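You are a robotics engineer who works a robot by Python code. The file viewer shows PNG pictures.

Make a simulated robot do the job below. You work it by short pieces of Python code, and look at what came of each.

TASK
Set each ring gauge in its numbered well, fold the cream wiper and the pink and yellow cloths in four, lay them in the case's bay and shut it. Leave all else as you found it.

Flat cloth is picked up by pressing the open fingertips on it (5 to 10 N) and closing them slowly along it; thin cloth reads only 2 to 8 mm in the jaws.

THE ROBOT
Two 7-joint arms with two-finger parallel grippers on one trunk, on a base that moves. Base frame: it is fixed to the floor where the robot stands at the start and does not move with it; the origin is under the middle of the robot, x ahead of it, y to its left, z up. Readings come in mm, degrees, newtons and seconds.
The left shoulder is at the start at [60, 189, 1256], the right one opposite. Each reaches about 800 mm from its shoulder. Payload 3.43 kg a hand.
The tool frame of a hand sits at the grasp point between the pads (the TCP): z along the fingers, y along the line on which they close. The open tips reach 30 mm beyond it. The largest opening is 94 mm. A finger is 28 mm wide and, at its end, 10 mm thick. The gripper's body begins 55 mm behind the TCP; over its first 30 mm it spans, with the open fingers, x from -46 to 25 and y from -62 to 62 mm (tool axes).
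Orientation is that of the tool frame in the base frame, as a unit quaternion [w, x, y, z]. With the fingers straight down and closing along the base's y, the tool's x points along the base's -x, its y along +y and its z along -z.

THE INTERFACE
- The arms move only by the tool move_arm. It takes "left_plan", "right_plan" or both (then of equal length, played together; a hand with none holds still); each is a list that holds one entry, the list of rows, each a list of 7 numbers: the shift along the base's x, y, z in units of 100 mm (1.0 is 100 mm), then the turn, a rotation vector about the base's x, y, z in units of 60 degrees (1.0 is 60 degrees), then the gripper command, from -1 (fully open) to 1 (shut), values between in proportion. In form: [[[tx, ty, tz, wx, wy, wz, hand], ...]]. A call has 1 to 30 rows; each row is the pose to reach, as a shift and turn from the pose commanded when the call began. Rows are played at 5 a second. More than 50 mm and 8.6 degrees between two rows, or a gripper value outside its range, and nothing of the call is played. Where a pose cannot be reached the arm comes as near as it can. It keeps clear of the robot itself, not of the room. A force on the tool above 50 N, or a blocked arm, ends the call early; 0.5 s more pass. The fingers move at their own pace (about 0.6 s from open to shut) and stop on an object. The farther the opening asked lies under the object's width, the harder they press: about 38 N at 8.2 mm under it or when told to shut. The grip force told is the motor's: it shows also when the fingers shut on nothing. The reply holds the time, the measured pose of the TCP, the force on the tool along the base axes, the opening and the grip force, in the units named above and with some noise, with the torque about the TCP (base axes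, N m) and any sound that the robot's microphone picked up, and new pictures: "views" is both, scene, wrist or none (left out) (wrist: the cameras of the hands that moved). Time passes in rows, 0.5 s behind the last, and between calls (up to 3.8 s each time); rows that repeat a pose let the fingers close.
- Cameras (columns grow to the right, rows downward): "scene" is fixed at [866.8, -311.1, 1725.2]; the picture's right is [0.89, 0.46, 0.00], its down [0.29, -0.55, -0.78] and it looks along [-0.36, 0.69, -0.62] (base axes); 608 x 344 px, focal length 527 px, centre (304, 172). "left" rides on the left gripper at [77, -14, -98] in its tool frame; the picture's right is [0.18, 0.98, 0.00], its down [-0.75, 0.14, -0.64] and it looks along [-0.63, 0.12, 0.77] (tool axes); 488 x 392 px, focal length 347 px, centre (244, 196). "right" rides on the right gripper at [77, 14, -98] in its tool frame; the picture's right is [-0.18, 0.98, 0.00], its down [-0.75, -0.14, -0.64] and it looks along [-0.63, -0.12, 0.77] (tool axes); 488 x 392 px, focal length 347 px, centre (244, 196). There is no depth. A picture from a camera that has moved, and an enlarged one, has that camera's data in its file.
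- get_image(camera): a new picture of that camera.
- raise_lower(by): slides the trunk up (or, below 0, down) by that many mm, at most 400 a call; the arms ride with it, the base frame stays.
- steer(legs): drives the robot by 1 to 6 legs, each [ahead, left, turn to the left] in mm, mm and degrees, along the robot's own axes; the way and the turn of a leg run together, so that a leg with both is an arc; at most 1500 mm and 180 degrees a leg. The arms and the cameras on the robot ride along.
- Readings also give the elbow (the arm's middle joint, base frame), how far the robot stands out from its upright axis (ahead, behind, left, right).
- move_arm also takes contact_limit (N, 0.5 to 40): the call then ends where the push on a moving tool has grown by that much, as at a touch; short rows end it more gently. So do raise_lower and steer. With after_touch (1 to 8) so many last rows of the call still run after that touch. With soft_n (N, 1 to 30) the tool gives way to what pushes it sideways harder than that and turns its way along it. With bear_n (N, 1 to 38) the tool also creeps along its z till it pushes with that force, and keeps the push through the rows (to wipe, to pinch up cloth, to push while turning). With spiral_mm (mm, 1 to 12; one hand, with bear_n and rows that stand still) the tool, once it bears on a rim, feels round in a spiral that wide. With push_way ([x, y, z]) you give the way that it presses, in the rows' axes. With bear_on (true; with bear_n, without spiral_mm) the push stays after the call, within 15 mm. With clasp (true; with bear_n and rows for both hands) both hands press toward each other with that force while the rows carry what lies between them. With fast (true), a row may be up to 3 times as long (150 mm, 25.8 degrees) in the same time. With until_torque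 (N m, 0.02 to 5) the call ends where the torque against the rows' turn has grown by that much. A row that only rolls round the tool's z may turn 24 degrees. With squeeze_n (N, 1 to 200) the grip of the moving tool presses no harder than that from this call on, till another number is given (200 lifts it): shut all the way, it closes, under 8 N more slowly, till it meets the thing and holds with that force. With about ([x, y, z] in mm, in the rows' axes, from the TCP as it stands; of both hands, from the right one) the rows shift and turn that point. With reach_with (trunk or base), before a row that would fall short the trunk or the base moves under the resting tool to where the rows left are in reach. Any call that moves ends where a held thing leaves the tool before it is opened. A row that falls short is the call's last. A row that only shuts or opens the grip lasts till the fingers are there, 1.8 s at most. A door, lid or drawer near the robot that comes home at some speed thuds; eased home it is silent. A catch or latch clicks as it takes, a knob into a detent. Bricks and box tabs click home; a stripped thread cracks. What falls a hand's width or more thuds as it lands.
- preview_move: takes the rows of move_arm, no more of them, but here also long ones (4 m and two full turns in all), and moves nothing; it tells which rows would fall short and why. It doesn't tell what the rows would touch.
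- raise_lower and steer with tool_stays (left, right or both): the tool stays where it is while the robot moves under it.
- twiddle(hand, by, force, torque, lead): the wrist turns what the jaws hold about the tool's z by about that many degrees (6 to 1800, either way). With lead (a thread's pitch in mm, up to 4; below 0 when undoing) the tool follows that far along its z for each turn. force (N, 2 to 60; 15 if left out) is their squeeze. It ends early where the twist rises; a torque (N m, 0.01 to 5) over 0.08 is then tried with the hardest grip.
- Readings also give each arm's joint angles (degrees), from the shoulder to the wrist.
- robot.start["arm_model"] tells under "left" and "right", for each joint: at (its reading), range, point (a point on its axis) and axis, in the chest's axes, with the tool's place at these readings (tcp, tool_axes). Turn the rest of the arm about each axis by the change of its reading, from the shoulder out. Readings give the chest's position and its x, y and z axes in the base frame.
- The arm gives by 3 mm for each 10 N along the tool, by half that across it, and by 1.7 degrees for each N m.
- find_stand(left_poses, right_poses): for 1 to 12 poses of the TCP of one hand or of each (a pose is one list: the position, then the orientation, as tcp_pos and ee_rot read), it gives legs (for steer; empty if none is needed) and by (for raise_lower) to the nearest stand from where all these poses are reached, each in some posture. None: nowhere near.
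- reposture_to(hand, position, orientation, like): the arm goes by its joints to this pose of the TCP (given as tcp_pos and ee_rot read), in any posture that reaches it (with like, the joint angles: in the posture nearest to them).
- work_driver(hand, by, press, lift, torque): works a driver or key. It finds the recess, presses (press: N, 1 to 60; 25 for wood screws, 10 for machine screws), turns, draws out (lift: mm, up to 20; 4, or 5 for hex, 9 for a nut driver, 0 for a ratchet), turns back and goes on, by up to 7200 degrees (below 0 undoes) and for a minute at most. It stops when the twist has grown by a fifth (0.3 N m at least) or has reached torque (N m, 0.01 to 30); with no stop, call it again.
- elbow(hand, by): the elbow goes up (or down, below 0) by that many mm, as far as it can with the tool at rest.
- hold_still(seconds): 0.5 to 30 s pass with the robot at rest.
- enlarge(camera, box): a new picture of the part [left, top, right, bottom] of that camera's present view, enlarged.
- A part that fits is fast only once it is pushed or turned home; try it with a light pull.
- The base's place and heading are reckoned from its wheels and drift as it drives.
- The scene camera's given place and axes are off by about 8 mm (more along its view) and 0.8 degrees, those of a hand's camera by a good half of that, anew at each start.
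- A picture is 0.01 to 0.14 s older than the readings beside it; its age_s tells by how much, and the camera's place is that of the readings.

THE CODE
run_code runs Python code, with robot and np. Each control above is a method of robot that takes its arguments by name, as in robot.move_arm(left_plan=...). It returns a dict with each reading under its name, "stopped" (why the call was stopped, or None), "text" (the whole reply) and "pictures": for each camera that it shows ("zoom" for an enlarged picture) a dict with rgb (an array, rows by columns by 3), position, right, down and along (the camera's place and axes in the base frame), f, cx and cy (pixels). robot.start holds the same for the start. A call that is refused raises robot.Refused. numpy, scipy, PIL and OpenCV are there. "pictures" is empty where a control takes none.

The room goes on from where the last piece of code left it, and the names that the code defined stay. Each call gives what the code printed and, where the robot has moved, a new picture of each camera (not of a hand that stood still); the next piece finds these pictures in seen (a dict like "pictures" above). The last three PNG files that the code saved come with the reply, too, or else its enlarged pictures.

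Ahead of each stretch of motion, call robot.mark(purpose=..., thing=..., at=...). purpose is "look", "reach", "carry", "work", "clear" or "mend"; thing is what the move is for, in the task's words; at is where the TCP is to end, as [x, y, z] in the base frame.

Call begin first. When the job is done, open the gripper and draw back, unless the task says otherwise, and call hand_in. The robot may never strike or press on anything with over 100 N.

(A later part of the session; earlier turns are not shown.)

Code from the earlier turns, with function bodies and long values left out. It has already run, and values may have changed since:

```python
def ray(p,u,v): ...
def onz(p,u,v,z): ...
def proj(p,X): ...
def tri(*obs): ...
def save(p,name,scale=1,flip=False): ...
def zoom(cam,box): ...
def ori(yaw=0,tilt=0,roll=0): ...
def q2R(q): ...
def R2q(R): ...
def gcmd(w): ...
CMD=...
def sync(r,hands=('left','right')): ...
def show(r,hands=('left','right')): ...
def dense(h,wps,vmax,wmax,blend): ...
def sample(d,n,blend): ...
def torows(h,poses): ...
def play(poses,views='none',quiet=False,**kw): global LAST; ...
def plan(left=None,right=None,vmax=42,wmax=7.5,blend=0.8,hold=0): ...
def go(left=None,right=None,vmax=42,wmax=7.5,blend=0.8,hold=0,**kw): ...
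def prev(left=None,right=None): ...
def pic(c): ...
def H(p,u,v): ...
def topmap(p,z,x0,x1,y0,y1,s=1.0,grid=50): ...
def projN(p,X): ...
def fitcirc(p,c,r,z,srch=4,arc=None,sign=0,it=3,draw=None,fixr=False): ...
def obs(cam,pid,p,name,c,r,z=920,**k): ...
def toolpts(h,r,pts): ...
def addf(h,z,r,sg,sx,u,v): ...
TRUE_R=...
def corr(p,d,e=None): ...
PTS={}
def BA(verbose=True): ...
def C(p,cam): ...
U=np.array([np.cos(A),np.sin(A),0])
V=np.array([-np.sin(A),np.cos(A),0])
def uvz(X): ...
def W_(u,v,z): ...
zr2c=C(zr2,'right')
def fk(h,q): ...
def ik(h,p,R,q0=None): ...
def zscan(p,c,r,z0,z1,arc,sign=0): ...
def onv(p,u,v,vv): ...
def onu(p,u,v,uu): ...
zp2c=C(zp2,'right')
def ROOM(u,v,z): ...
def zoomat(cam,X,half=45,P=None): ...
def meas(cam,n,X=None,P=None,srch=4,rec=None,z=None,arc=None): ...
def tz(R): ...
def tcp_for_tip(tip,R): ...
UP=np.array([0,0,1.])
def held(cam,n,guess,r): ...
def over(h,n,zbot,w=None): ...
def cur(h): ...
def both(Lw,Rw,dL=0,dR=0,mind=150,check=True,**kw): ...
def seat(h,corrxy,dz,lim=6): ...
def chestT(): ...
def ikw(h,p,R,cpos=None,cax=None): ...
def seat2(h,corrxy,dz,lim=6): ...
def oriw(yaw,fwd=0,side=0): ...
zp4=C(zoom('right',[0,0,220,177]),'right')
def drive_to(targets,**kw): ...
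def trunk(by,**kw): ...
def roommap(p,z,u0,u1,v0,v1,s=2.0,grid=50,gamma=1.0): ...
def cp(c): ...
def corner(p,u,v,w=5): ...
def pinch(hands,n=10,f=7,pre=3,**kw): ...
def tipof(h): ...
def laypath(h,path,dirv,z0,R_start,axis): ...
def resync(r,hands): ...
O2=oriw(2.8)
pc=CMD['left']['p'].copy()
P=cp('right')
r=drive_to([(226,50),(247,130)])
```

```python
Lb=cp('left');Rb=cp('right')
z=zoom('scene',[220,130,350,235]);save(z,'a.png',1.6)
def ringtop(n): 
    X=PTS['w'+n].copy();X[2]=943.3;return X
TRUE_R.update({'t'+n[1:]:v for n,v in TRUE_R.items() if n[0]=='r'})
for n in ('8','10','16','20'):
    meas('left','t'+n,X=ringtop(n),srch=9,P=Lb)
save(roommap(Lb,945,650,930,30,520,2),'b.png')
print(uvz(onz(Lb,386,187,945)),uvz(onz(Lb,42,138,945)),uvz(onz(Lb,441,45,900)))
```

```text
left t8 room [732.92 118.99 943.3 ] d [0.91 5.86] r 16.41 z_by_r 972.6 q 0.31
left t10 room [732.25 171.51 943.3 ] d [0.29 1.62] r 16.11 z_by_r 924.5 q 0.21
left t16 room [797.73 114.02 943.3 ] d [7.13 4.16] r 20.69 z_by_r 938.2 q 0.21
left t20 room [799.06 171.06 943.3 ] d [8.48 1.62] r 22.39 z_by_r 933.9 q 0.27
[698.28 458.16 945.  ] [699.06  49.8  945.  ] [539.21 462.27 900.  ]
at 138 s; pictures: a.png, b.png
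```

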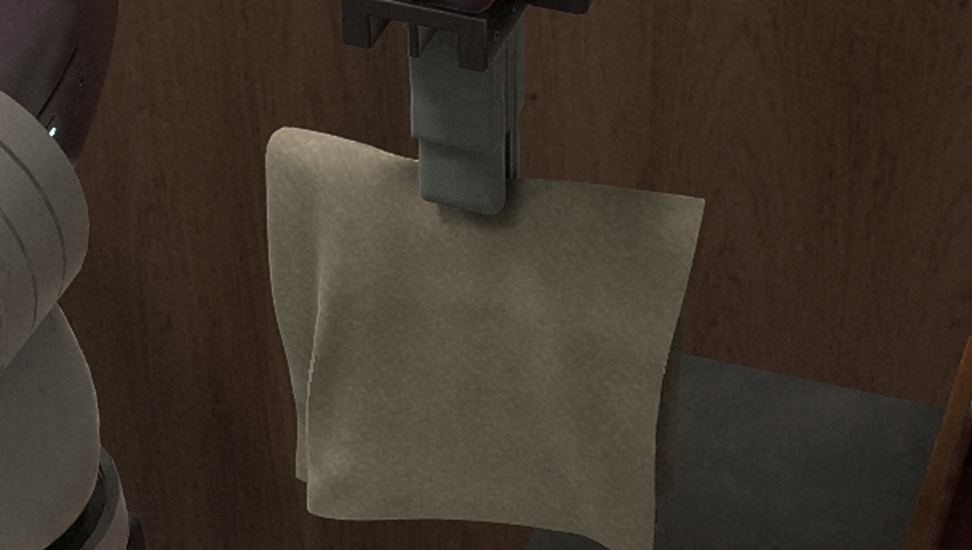

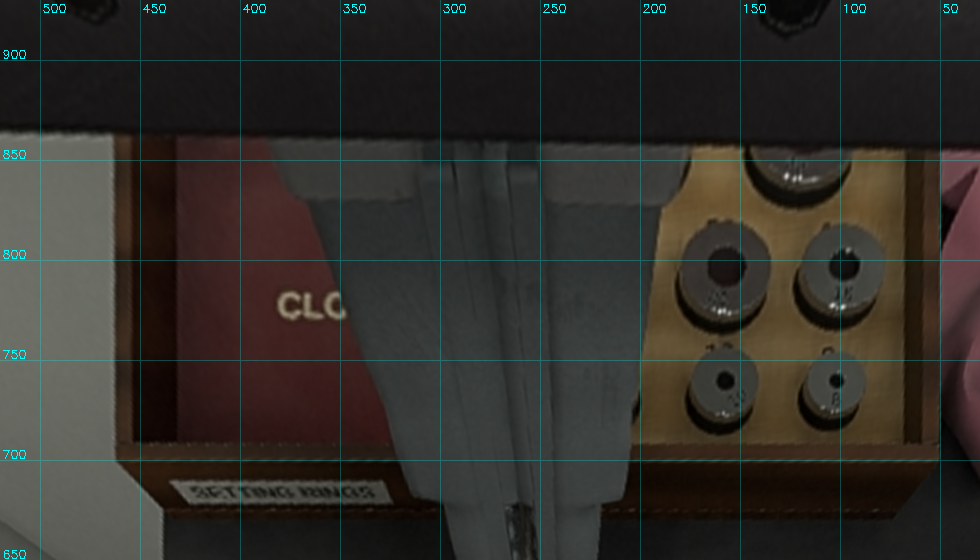

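```python
zc_=C(z,'scene');t=uvz(tipof('left'));print('tip',t)
for n,(u,v) in dict(tip=(462,208),nb=(310,513),nb2=(297,478),fb=(650,548),ft=(704,199),nt=(270,135)).items(): print(n,uvz(onv(zc_,u/1.6,v/1.6,t[1]+12-(10 if n in('tip','nb') else 0))))
r=trunk(-95)
FL=909.
def tipwp(u,v,z,R,*a): return (tcp_for_tip(ROOM(u,v,z),R),R,None,*a)
Lw=[tipwp(600,235,1108,oriw(0,8)),tipwp(765,205,1104,oriw(0,11),35),tipwp(792,205,FL+182,oriw(0,9),25)]
L2w=[tipwp(795,222,FL+168,oriw(0,8),22),tipwp(799,255,FL+146,oriw(0,6.5),22),tipwp(805,310,FL+108,oriw(0,4),22),tipwp(808,368,FL+60,oriw(0,2),22),tipwp(809,409,FL+18,oriw(0,1),22),tipwp(809,421,FL+7,oriw(0,1),14)]
ps=plan(left=Lw+L2w)['left'];print(len(ps));print(robot.preview_move(left_plan=[torows('left',ps[:30])])['text'])
```

```text
tip [ 544.61  244.57 1152.2 ]
tip [ 538.09  246.57 1152.73]
nb [472.83 246.57 988.49]
nb2 [463.83 256.57 995.23]
fb [ 605.38  256.57 1000.8 ]
ft [ 620.31  256.57 1168.94]
nt [ 463.88  256.57 1159.65]
t 140.3 stopped: None
  left [490.6, 338.5, 1087.9] [-0.002, -0.084, 0.996, 0.0] F [0.0, -0.1, -0.2] w 3.3 g 38.0 J [-14.7, -11.6, 35.3, 124.8, 0.2, 31.7, 15.2] E [320.8, 356.0, 1506.0]
  right [553.6, 23.8, 1066.4] [-0.032, 0.76, -0.648, 0.03] F [-0.3, -0.1, 0.2] w 70.2 g 0.1 J [0.5, -6.9, 32.6, 130.6, -0.4, 18.8, -90.2] E [397.1, 1.1, 1505.0]
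chest [ 254.68  121.93 1218.3 ]
23
every row is in reach
at 140 s; pictures: scene, right, left
```

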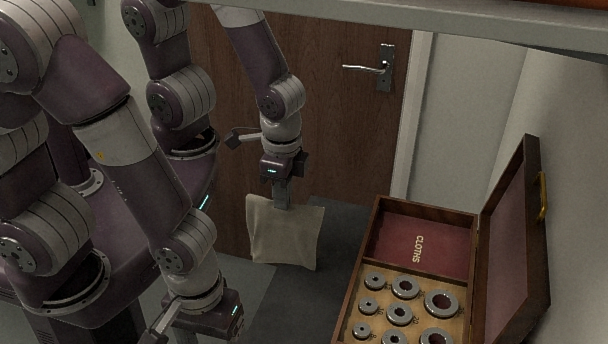

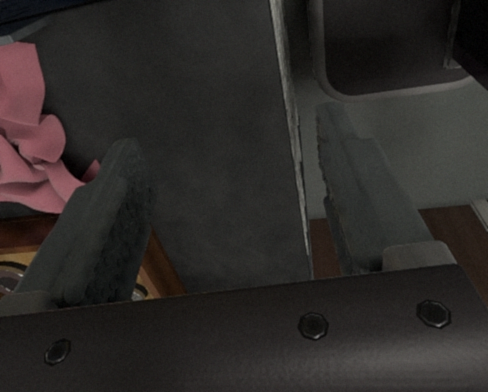

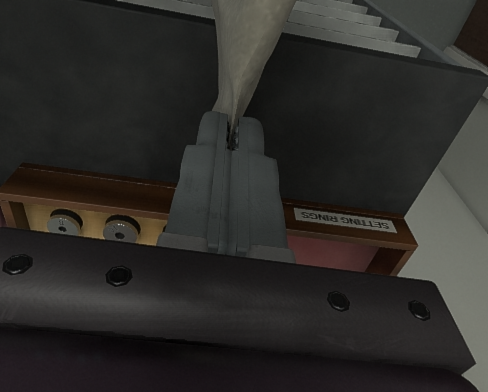

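```python
Lw=[tipwp(590,235,1112,oriw(0,8)),tipwp(762,205,1110,oriw(0,12),35),tipwp(792,205,FL+188,oriw(0,9.5),25)]
L2w=[tipwp(795,222,FL+174,oriw(0,8),22),tipwp(799,255,FL+151,oriw(0,6.5),22),tipwp(805,310,FL+111,oriw(0,4),22)]
prev(Lw+L2w)
r=go(Lw+L2w,views='wrist')
save(zoom('scene',[340,150,500,330]),'a.png',1.6)
```

```text
every row is in reach
t 144.4 stopped: None
  left [733.8, 452.2, 1049.2] [0.036, -0.092, 0.995, 0.002] F [-0.1, -0.2, 0.0] w 3.3 g 37.8 J [1.7, 35.5, 20.9, 75.5, 0.1, 44.0, -0.2] E [497.0, 407.1, 1408.9]
  > left joints allow a turn about the tool's z of: [170.0, -170.0]
at 144 s; pictures: scene, left, a.png
```

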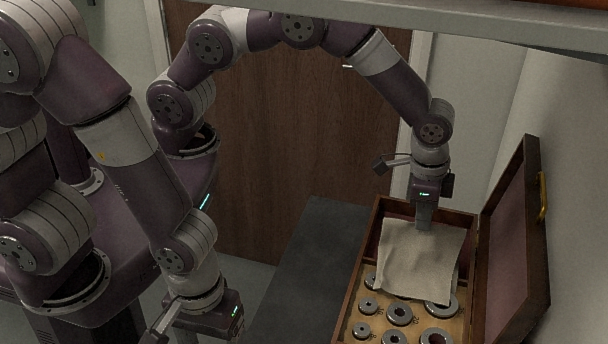

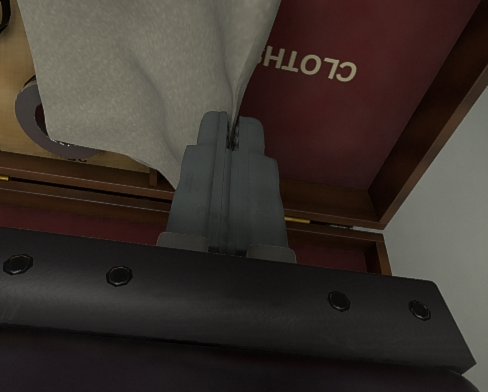

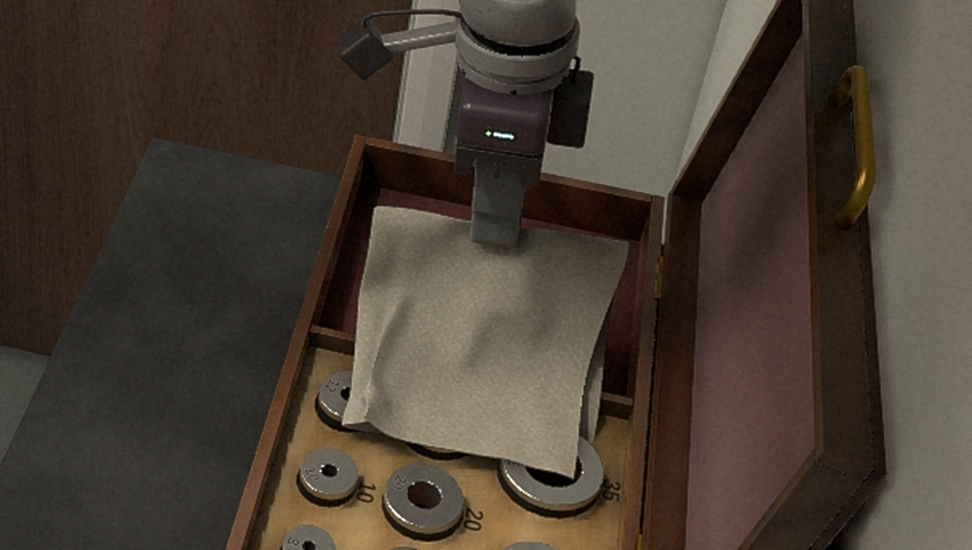

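```python
L3w=[tipwp(807,368,FL+62,oriw(0,2),22),tipwp(807,410,FL+22,oriw(0,1),22),tipwp(807,425,FL+9,oriw(0,1),14)]
r=go(L3w,views='wrist')
save(zoom('scene',[340,170,500,310]),'a.png',1.6)
```

```text
t 147.0 stopped: None
  left [716.6, 564.9, 948.2] [0.011, -0.092, 0.996, 0.0] F [0.2, -2.1, 4.2] w 3.3 g 37.7 J [15.1, 52.5, 20.8, 64.3, 0.7, 41.2, -14.0] E [521.0, 480.1, 1329.9]
  > left joints allow a turn about the tool's z of: [150.0, -180.0]
at 147 s; pictures: scene, left, a.png
```

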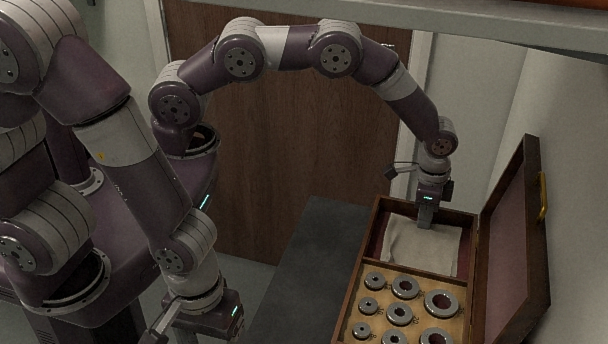

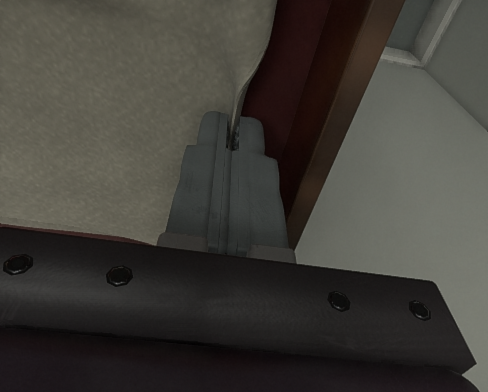

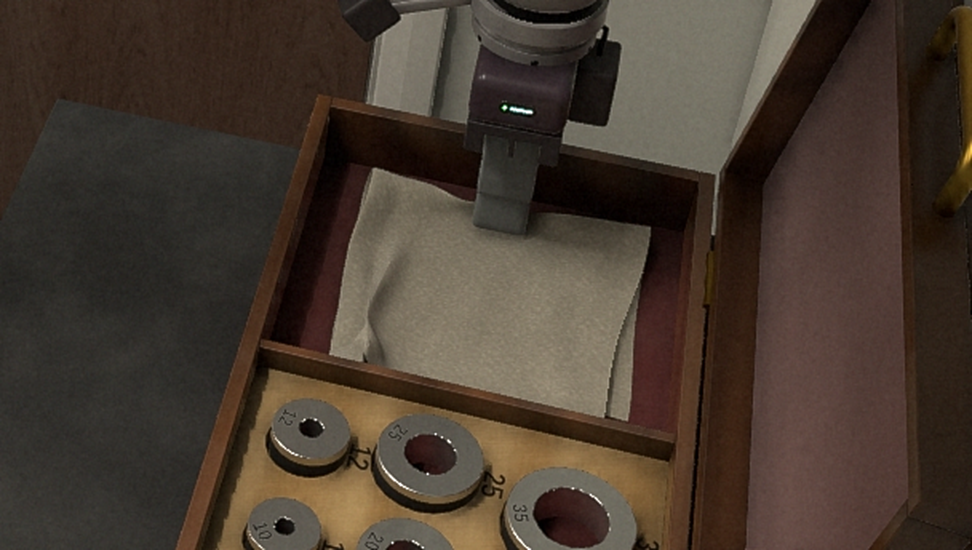

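```python
p=CMD['left']['p'].copy();Rl_=CMD['left']['R']
robot.mark(purpose='clear',thing='cream wiper',at=(p+50*UP).tolist())
r=play({'left':[(p+3*UP,Rl_,8),(p+4*UP,Rl_,20),(p+9*UP+1*V,Rl_,20),(p+24*UP+3*V,Rl_,20),(p+50*UP+3*V,Rl_,20)]},views='wrist',quiet=True)
save(zoom('scene',[340,170,500,310]),'a.png',1.6)
zq=C(zoom('right',[0,0,200,161]),'right');save(zq,'b.png',2);save(zp4,'c.png',2)
```

```text
at 148 s; pictures: scene, left, a.png, b.png, c.png
```

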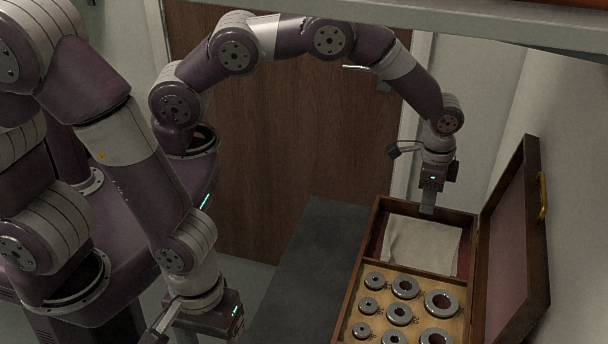

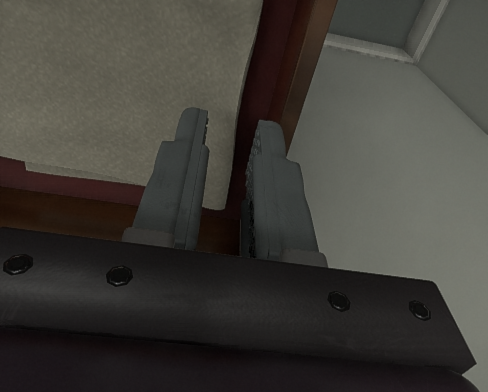

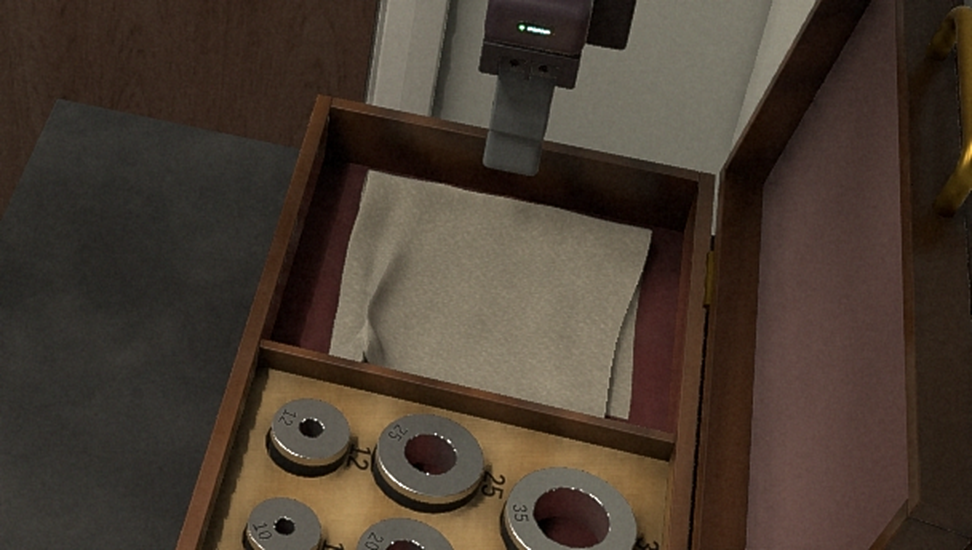

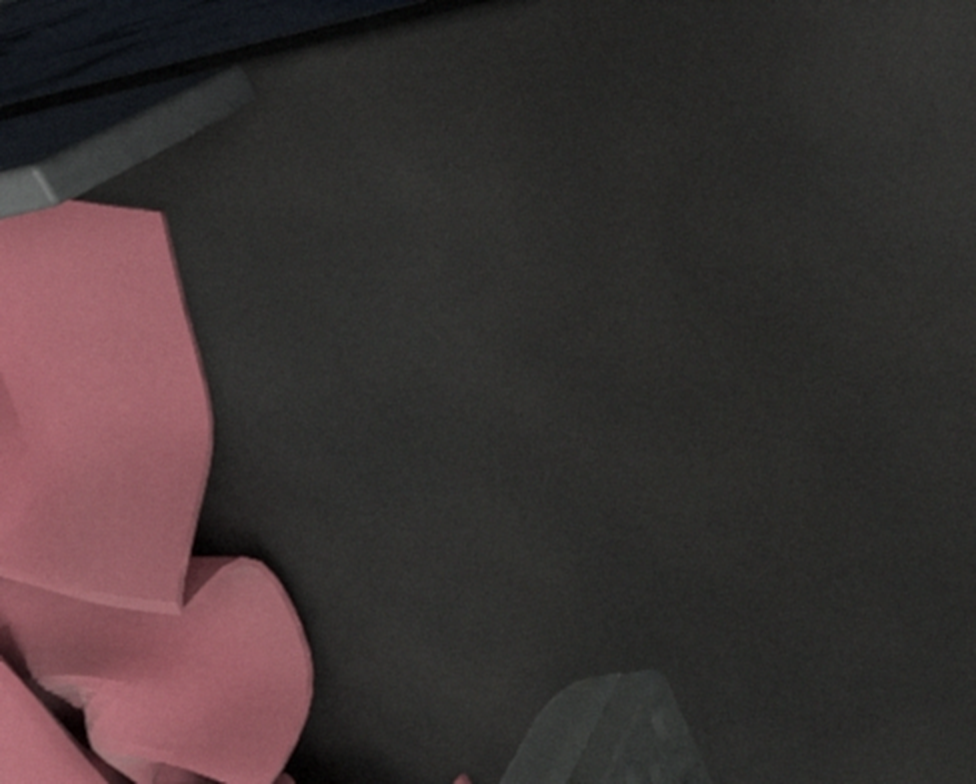

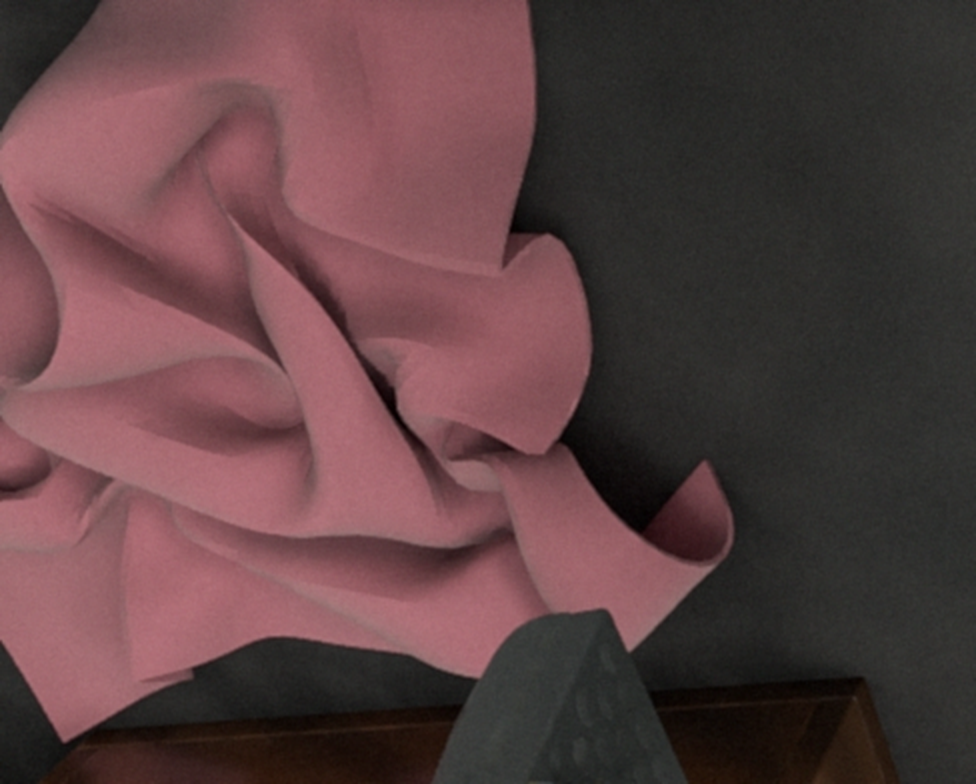

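```python
robot.mark(purpose='reach',thing='pink cloth',at=ROOM(715,10,935).tolist())
r=both([(ROOM(770,330,1045),oriw(0,2),35),(ROOM(695,15,1040),oriw(0,0),64)],[(ROOM(600,-200,1085),oriw(0,0),50)],views='wrist',mind=200)
Lp8=C(r['pictures']['left'],'left');Rp8=C(r['pictures']['right'],'right')
zB=zoomat('left',ROOM(735,5,915),60);save(zB,'a.png',2,True)
```

```text
gap [557, 528, 497, 465, 431, 398, 364, 330, 296, 263, 232, 226, 232, 235]
t 152.2 stopped: None
  left [681.1, 141.4, 1039.2] [0.0, -0.09, 0.996, -0.002] F [0.1, 0.0, 0.2] w 63.4 g 0.0 J [-36.5, 37.7, 20.8, 73.5, 0.1, 47.8, 37.7] E [480.2, 247.0, 1400.2]
  right [626.4, -86.7, 1083.4] [-0.003, -0.093, 0.996, 0.001] F [-0.1, -0.5, 0.3] w 50.2 g 0.0 J [22.7, 5.7, 28.5, 110.6, 0.0, 35.4, -24.4] E [447.1, -41.9, 1491.1]
  > left joints allow a turn about the tool's z of: [210.0, -130.0]
  > right joints allow a turn about the tool's z of: [190.0, -140.0]
at 152 s; pictures: scene, right, left, a.png
```

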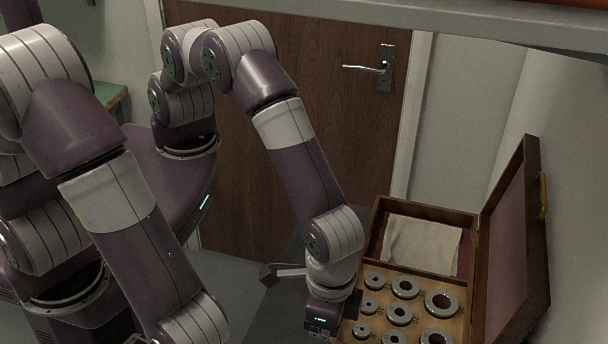

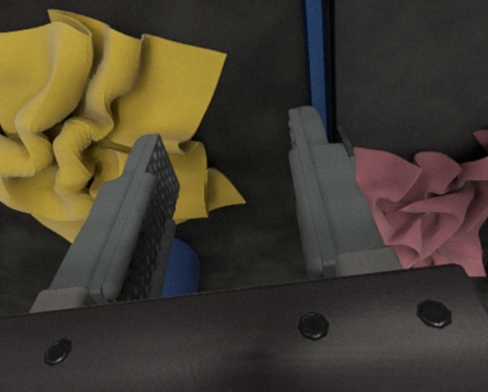

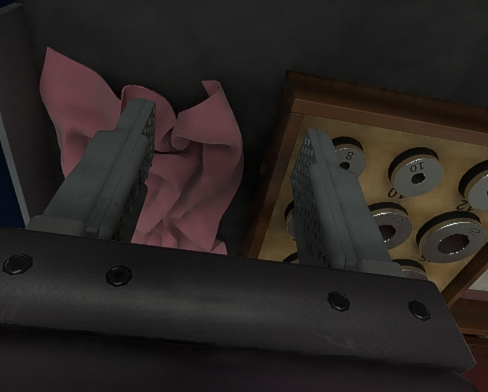

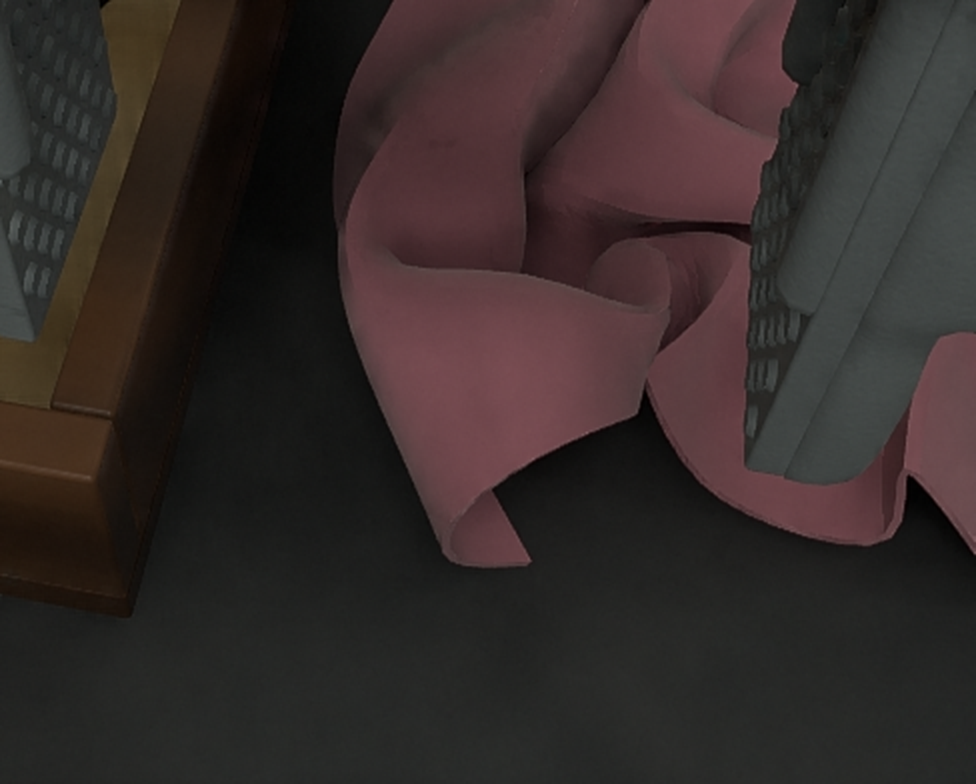

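```python
def Fp(p,x,y): return (p,p['rgb'].shape[1]-x/2,p['rgb'].shape[0]-y/2)
c8_,_=meas('left','t10',X=ROOM(740,157.5,943.3),srch=3,P=Lp8);_=meas('left','t20',X=ROOM(797.5,157,943.3),srch=3,P=Lp8)
def shifted(p,du,dv): return dict(p,position=p['position']+du*U+dv*V)
zp4s=shifted(zp4,7.5,-10);zp2s=shifted(zp2c,7.5,-10);zr2s=shifted(zr2c,7.5,-12)
for n,o in dict(Btip=[Fp(zB,531,562),H(zp4s,708,461),H(zr2s,804,366)],E1=[Fp(zB,638,412),H(zp4s,567,447),Fp(zp2s,377,672)],ridge=[Fp(zB,668,312),H(zp4s,495,458),Fp(zp2s,372,616)],
   curl=[Fp(zB,447,545),H(zp4s,728,548)],ridgeL=[Fp(zB,398,264),Fp(zp2s,215,632)],A=[(Lp8,47,46),Fp(zp2s,717,718)],A2=[Fp(zB,910,472),H(zp4s,501,272),Fp(zp2s,513,652)]).items():
    X,e=tri(*o);print(n,uvz(X),e)
print('A on 902',uvz(onz(Lp8,47,46,902)),uvz(onz(Rp8,354,147,902)))
save(np.hstack([roommap(Lp8,905,660,940,-140,80,3,gamma=0.7),roommap(zp2s,905,660,940,-140,80,3,gamma=0.8)]),'a.png')
```

```text
left t10 room [739.76 156.56 943.3 ] d [-0.24 -0.94] r 16.83 z_by_r 941.3 q 0.87
left t20 room [797.79 156.11 943.3 ] d [ 0.29 -0.89] r 23.66 z_by_r 948.9 q 0.56
Btip [712.6   -5.09 904.88] [1.3, 2.0, 0.8]
E1 [733.89 -17.35 917.11] [0.8, 0.9, 0.0]
ridge [746.72 -19.11 924.04] [1.9, 1.4, 1.2]
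curl [707.44   8.08 917.72] [1.3, 1.3]
ridgeL [734.51  20.12 950.17] [1.1, 1.1]
A [ 709.9  -107.57  902.49] [0.1, 0.1]
A2 [727.94 -54.89 924.09] [1.0, 1.3, 0.5]
A on 902 [ 710.17 -107.82  902.  ] [ 708.96 -110.83  902.  ]
at 152 s; pictures: a.png
```

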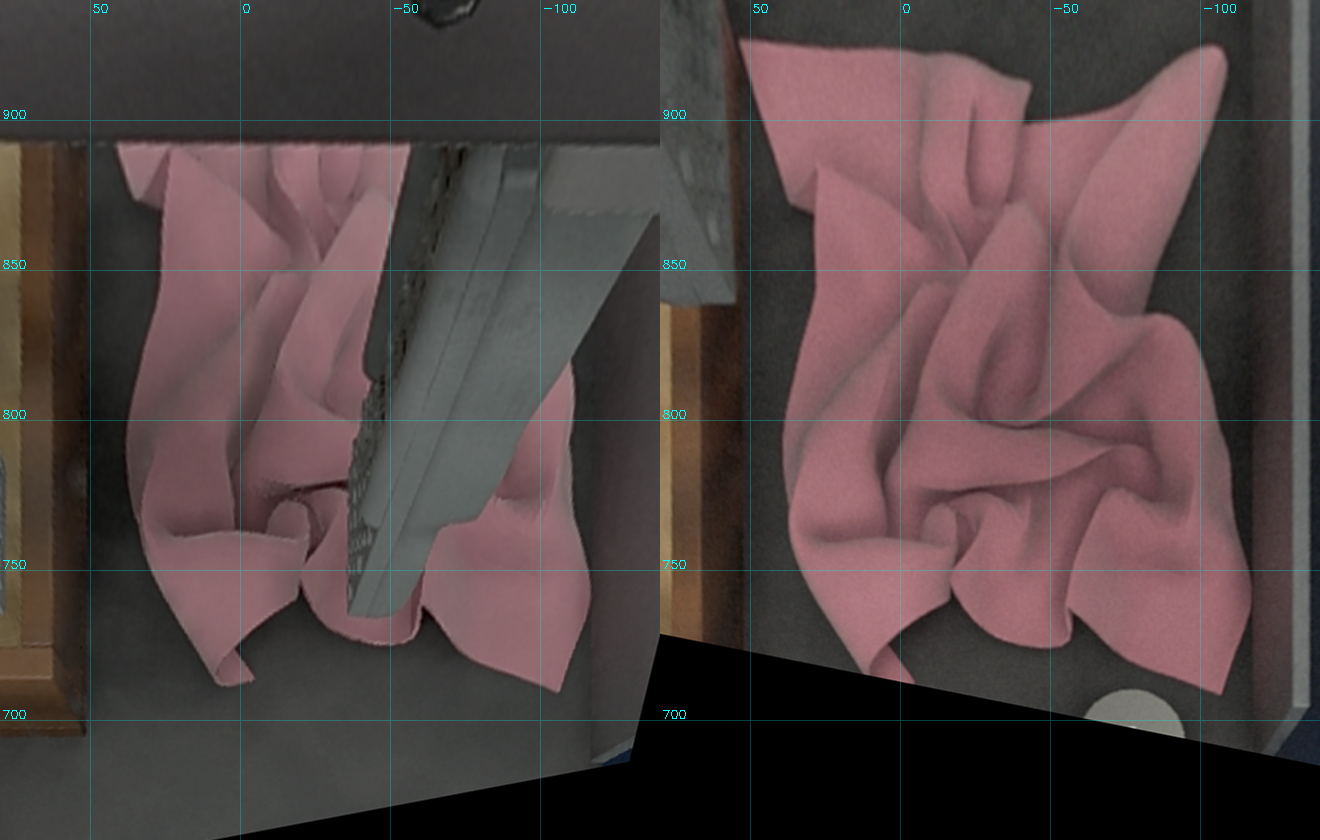

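```python
OB=oriw(8,0);pB=tcp_for_tip(ROOM(717,4,911),OB)
robot.mark(purpose='reach',thing='pink cloth',at=pB.tolist())
r=go([(pB+45*UP-3*U,OB,46,25),(pB,OB,46,18)],views='wrist');resync(r,['left'])
save(zoomat('left',ROOM(722,4,915),45),'a.png',2,True)
```

```text
t 153.9 stopped: None
  left [705.4, 134.8, 940.2] [0.0, -0.16, 0.987, 0.0] F [0.1, 0.1, 0.2] w 46.2 g 0.0 J [-35.9, 54.1, 20.8, 62.4, 0.0, 42.5, 45.4] E [517.1, 230.0, 1322.0]
  > left joints allow a turn about the tool's z of: [210.0, -120.0]
at 154 s; pictures: scene, left, a.png
```

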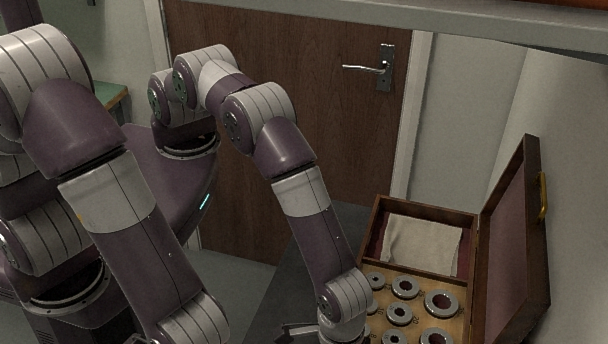

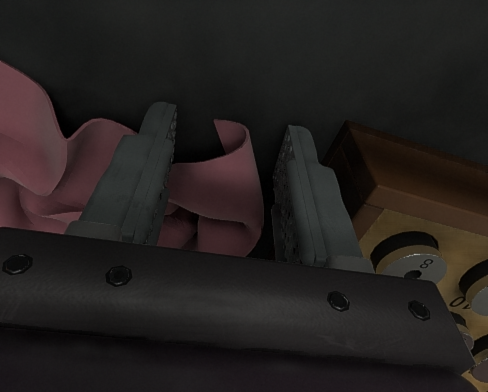

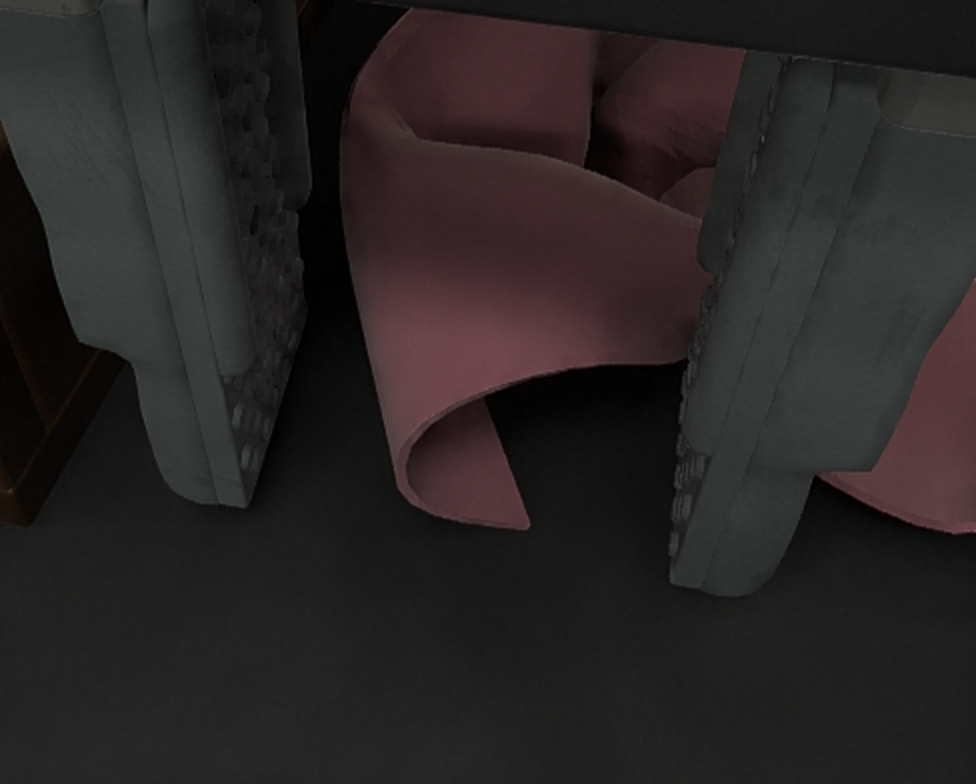

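```python
p,R,w=cur('left')
robot.mark(purpose='work',thing='pink cloth',at=p.tolist())
r=play({'left':[(p,R,w*(1-(i+1)/7)) for i in range(7)]+[(p,R,0)]*2},views='wrist')
save(zoomat('left',ROOM(722,4,915),45),'a.png',2,True)
```

```text
t 161.9 stopped: None
  left [705.0, 134.7, 940.3] [-0.002, -0.159, 0.987, 0.0] F [0.7, -1.8, 0.8] w 5.9 g 38.5 J [-35.9, 54.2, 20.7, 62.4, 0.2, 42.7, 45.1] E [517.1, 231.0, 1322.1]
  > left joints allow a turn about the tool's z of: [210.0, -120.0]
at 162 s; pictures: scene, left, a.png
```

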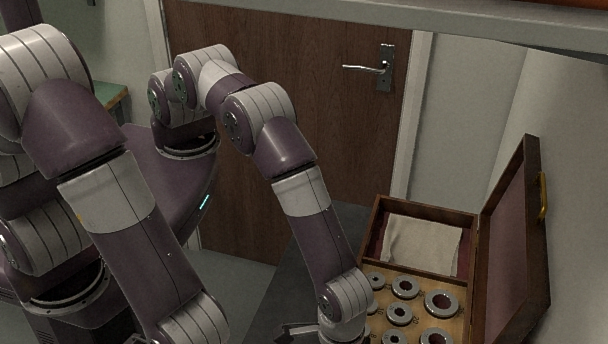

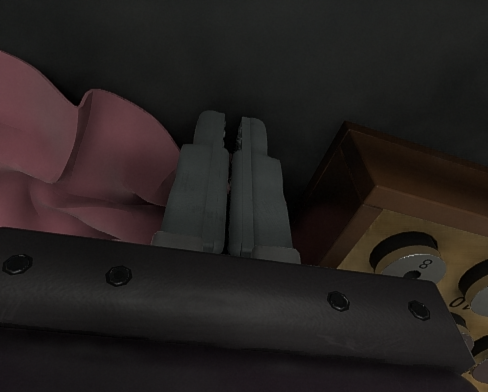

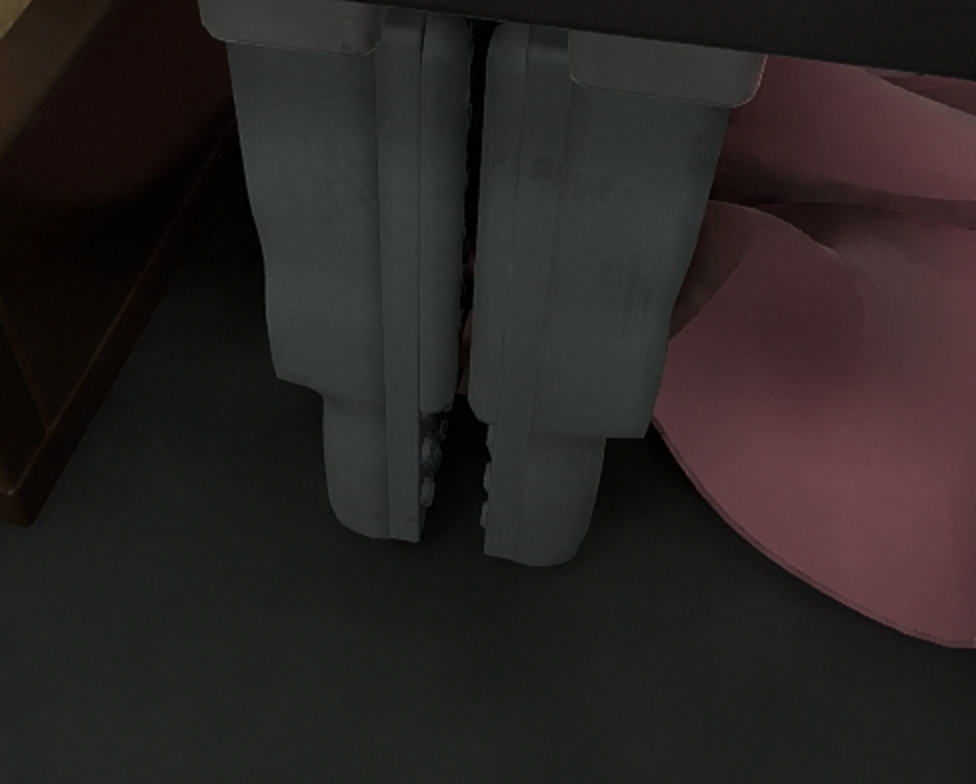

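```python
r=go([(p+45*UP-10*U,oriw(6),0,20),(ROOM(670,60,1020),oriw(0),0,24),(ROOM(650,115,1025),oriw(0),0,24)],views='wrist');resync(r,['left'])
Rp9=cp('right');Lp9=C(r['pictures']['left'],'left')
save(Rp9,'a.png',2,True);save(zoom('scene',[250,250,400,344]),'b.png',1.5)
```

```text
t 168.2 stopped: None
  left [619.2, 231.9, 1024.7] [0.001, -0.092, 0.996, 0.001] F [-3.2, 11.1, 5.7] w 5.7 g 37.5 J [-28.9, 21.5, 31.0, 94.3, -0.3, 33.1, 30.7] E [450.8, 291.9, 1437.8]
  > left joints allow a turn about the tool's z of: [200.0, -140.0]
at 169 s; pictures: scene, left, a.png, b.png
```

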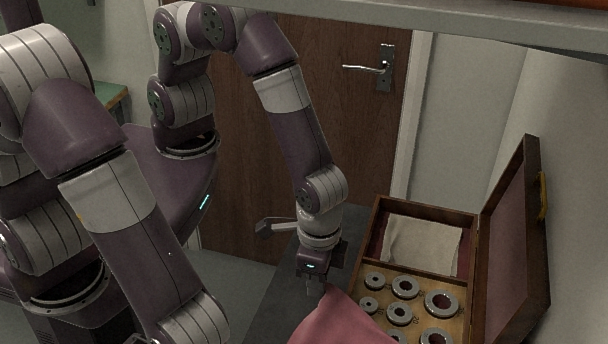

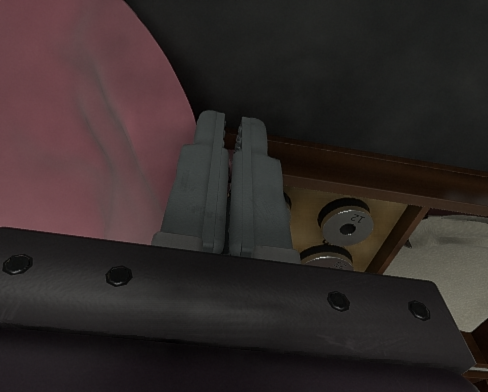

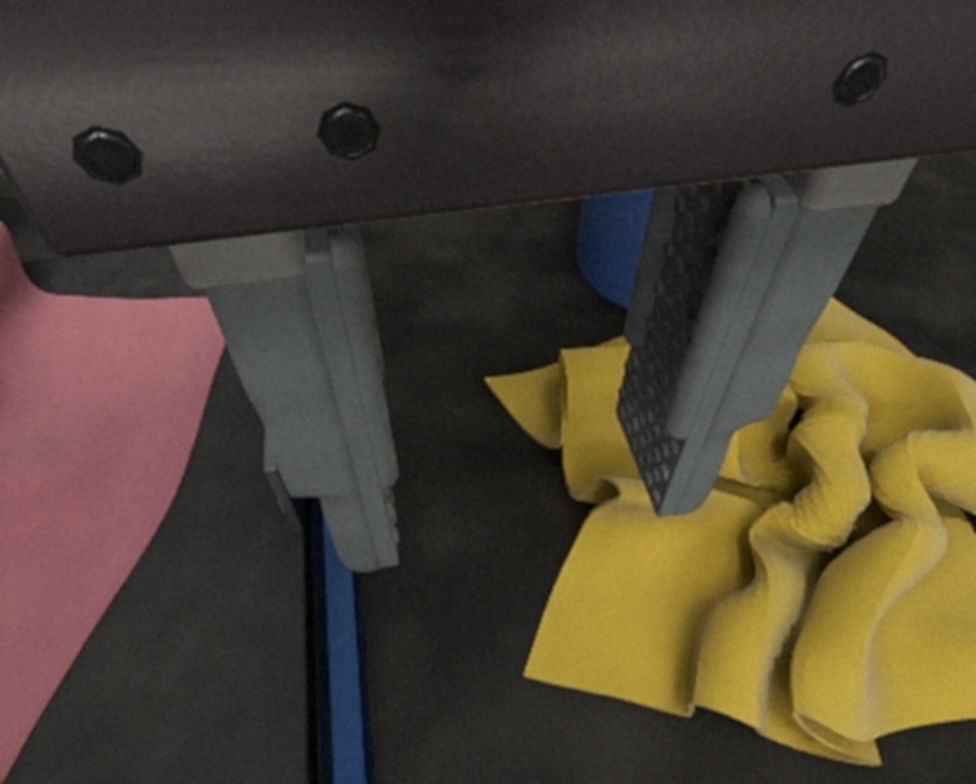

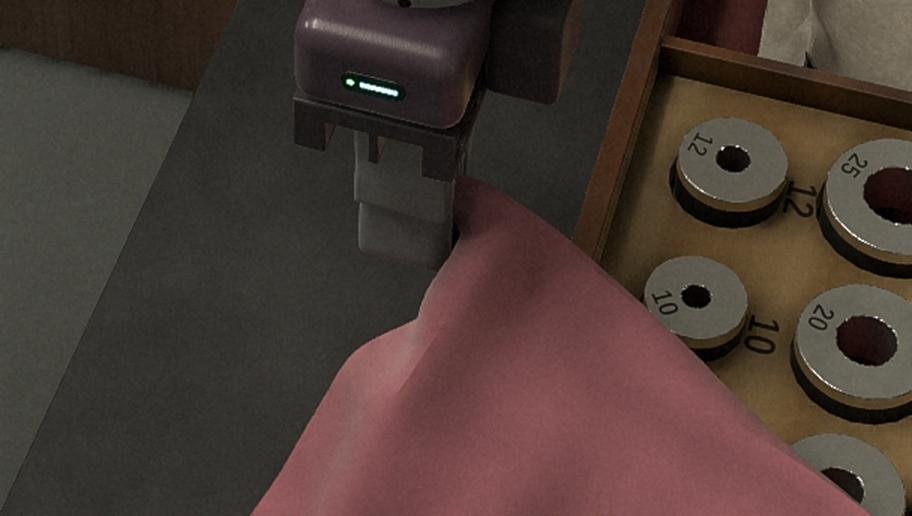

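```python
r=robot.hold_still(seconds=0.5);show(r);print(r['left_wrist_torque'])
Lp9=cp('left');Rp9=cp('right')
save(Lp9,'a.png',2,True);save(zoom('scene',[260,255,420,344]),'b.png',1.5);save(zoom('right',[340,60,488,300]),'c.png',2,True)
```

```text
t 173.6 stopped: None
  left [618.7, 232.3, 1024.3] [0.001, -0.092, 0.996, -0.006] F [-0.3, 0.6, 0.2] w 5.9 g 38.5 J [-28.4, 21.1, 31.3, 94.7, 1.2, 32.5, 29.0] E [450.0, 293.9, 1438.1]
  right [626.5, -86.6, 1083.4] [-0.003, -0.093, 0.996, 0.001] F [0.2, -0.4, 0.4] w 50.2 g 0.1 J [22.7, 5.8, 28.5, 110.6, 0.1, 35.4, -24.5] E [447.0, -43.1, 1490.9]
[0.0, 0.0, 0.03]
at 174 s; pictures: scene, a.png, b.png, c.png
```

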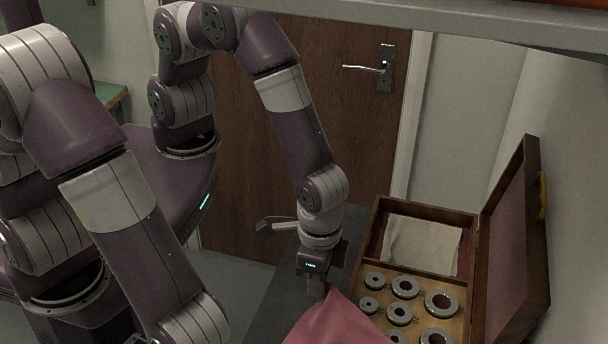

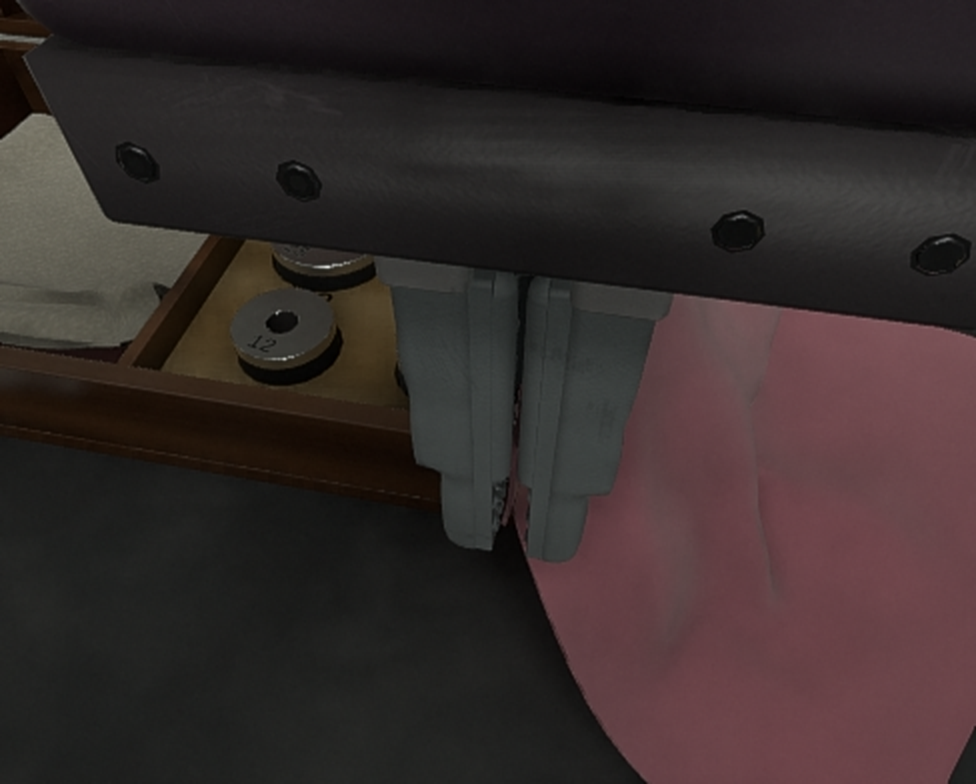

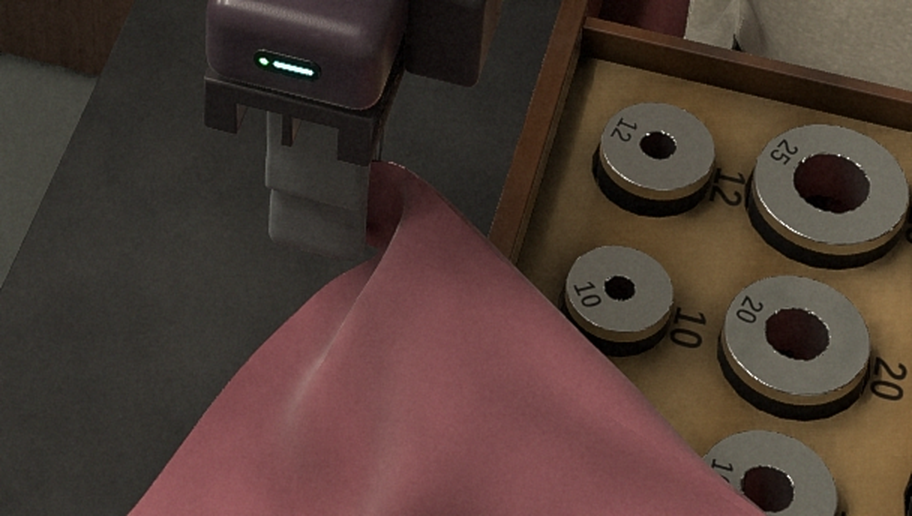

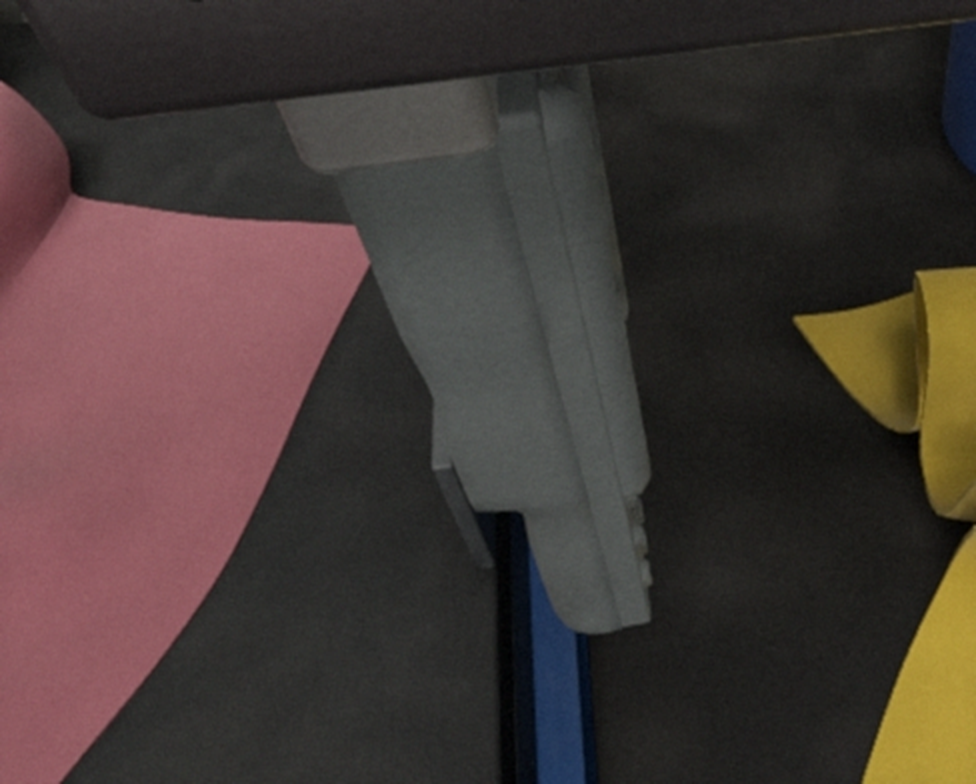

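```python
save(np.hstack([roommap(Lp9,903,560,960,-160,160,2,gamma=0.7),roommap(Rp9,903,560,960,-160,160,2,gamma=0.8)]),'a.png')
```

```text
at 174 s; pictures: a.png
```

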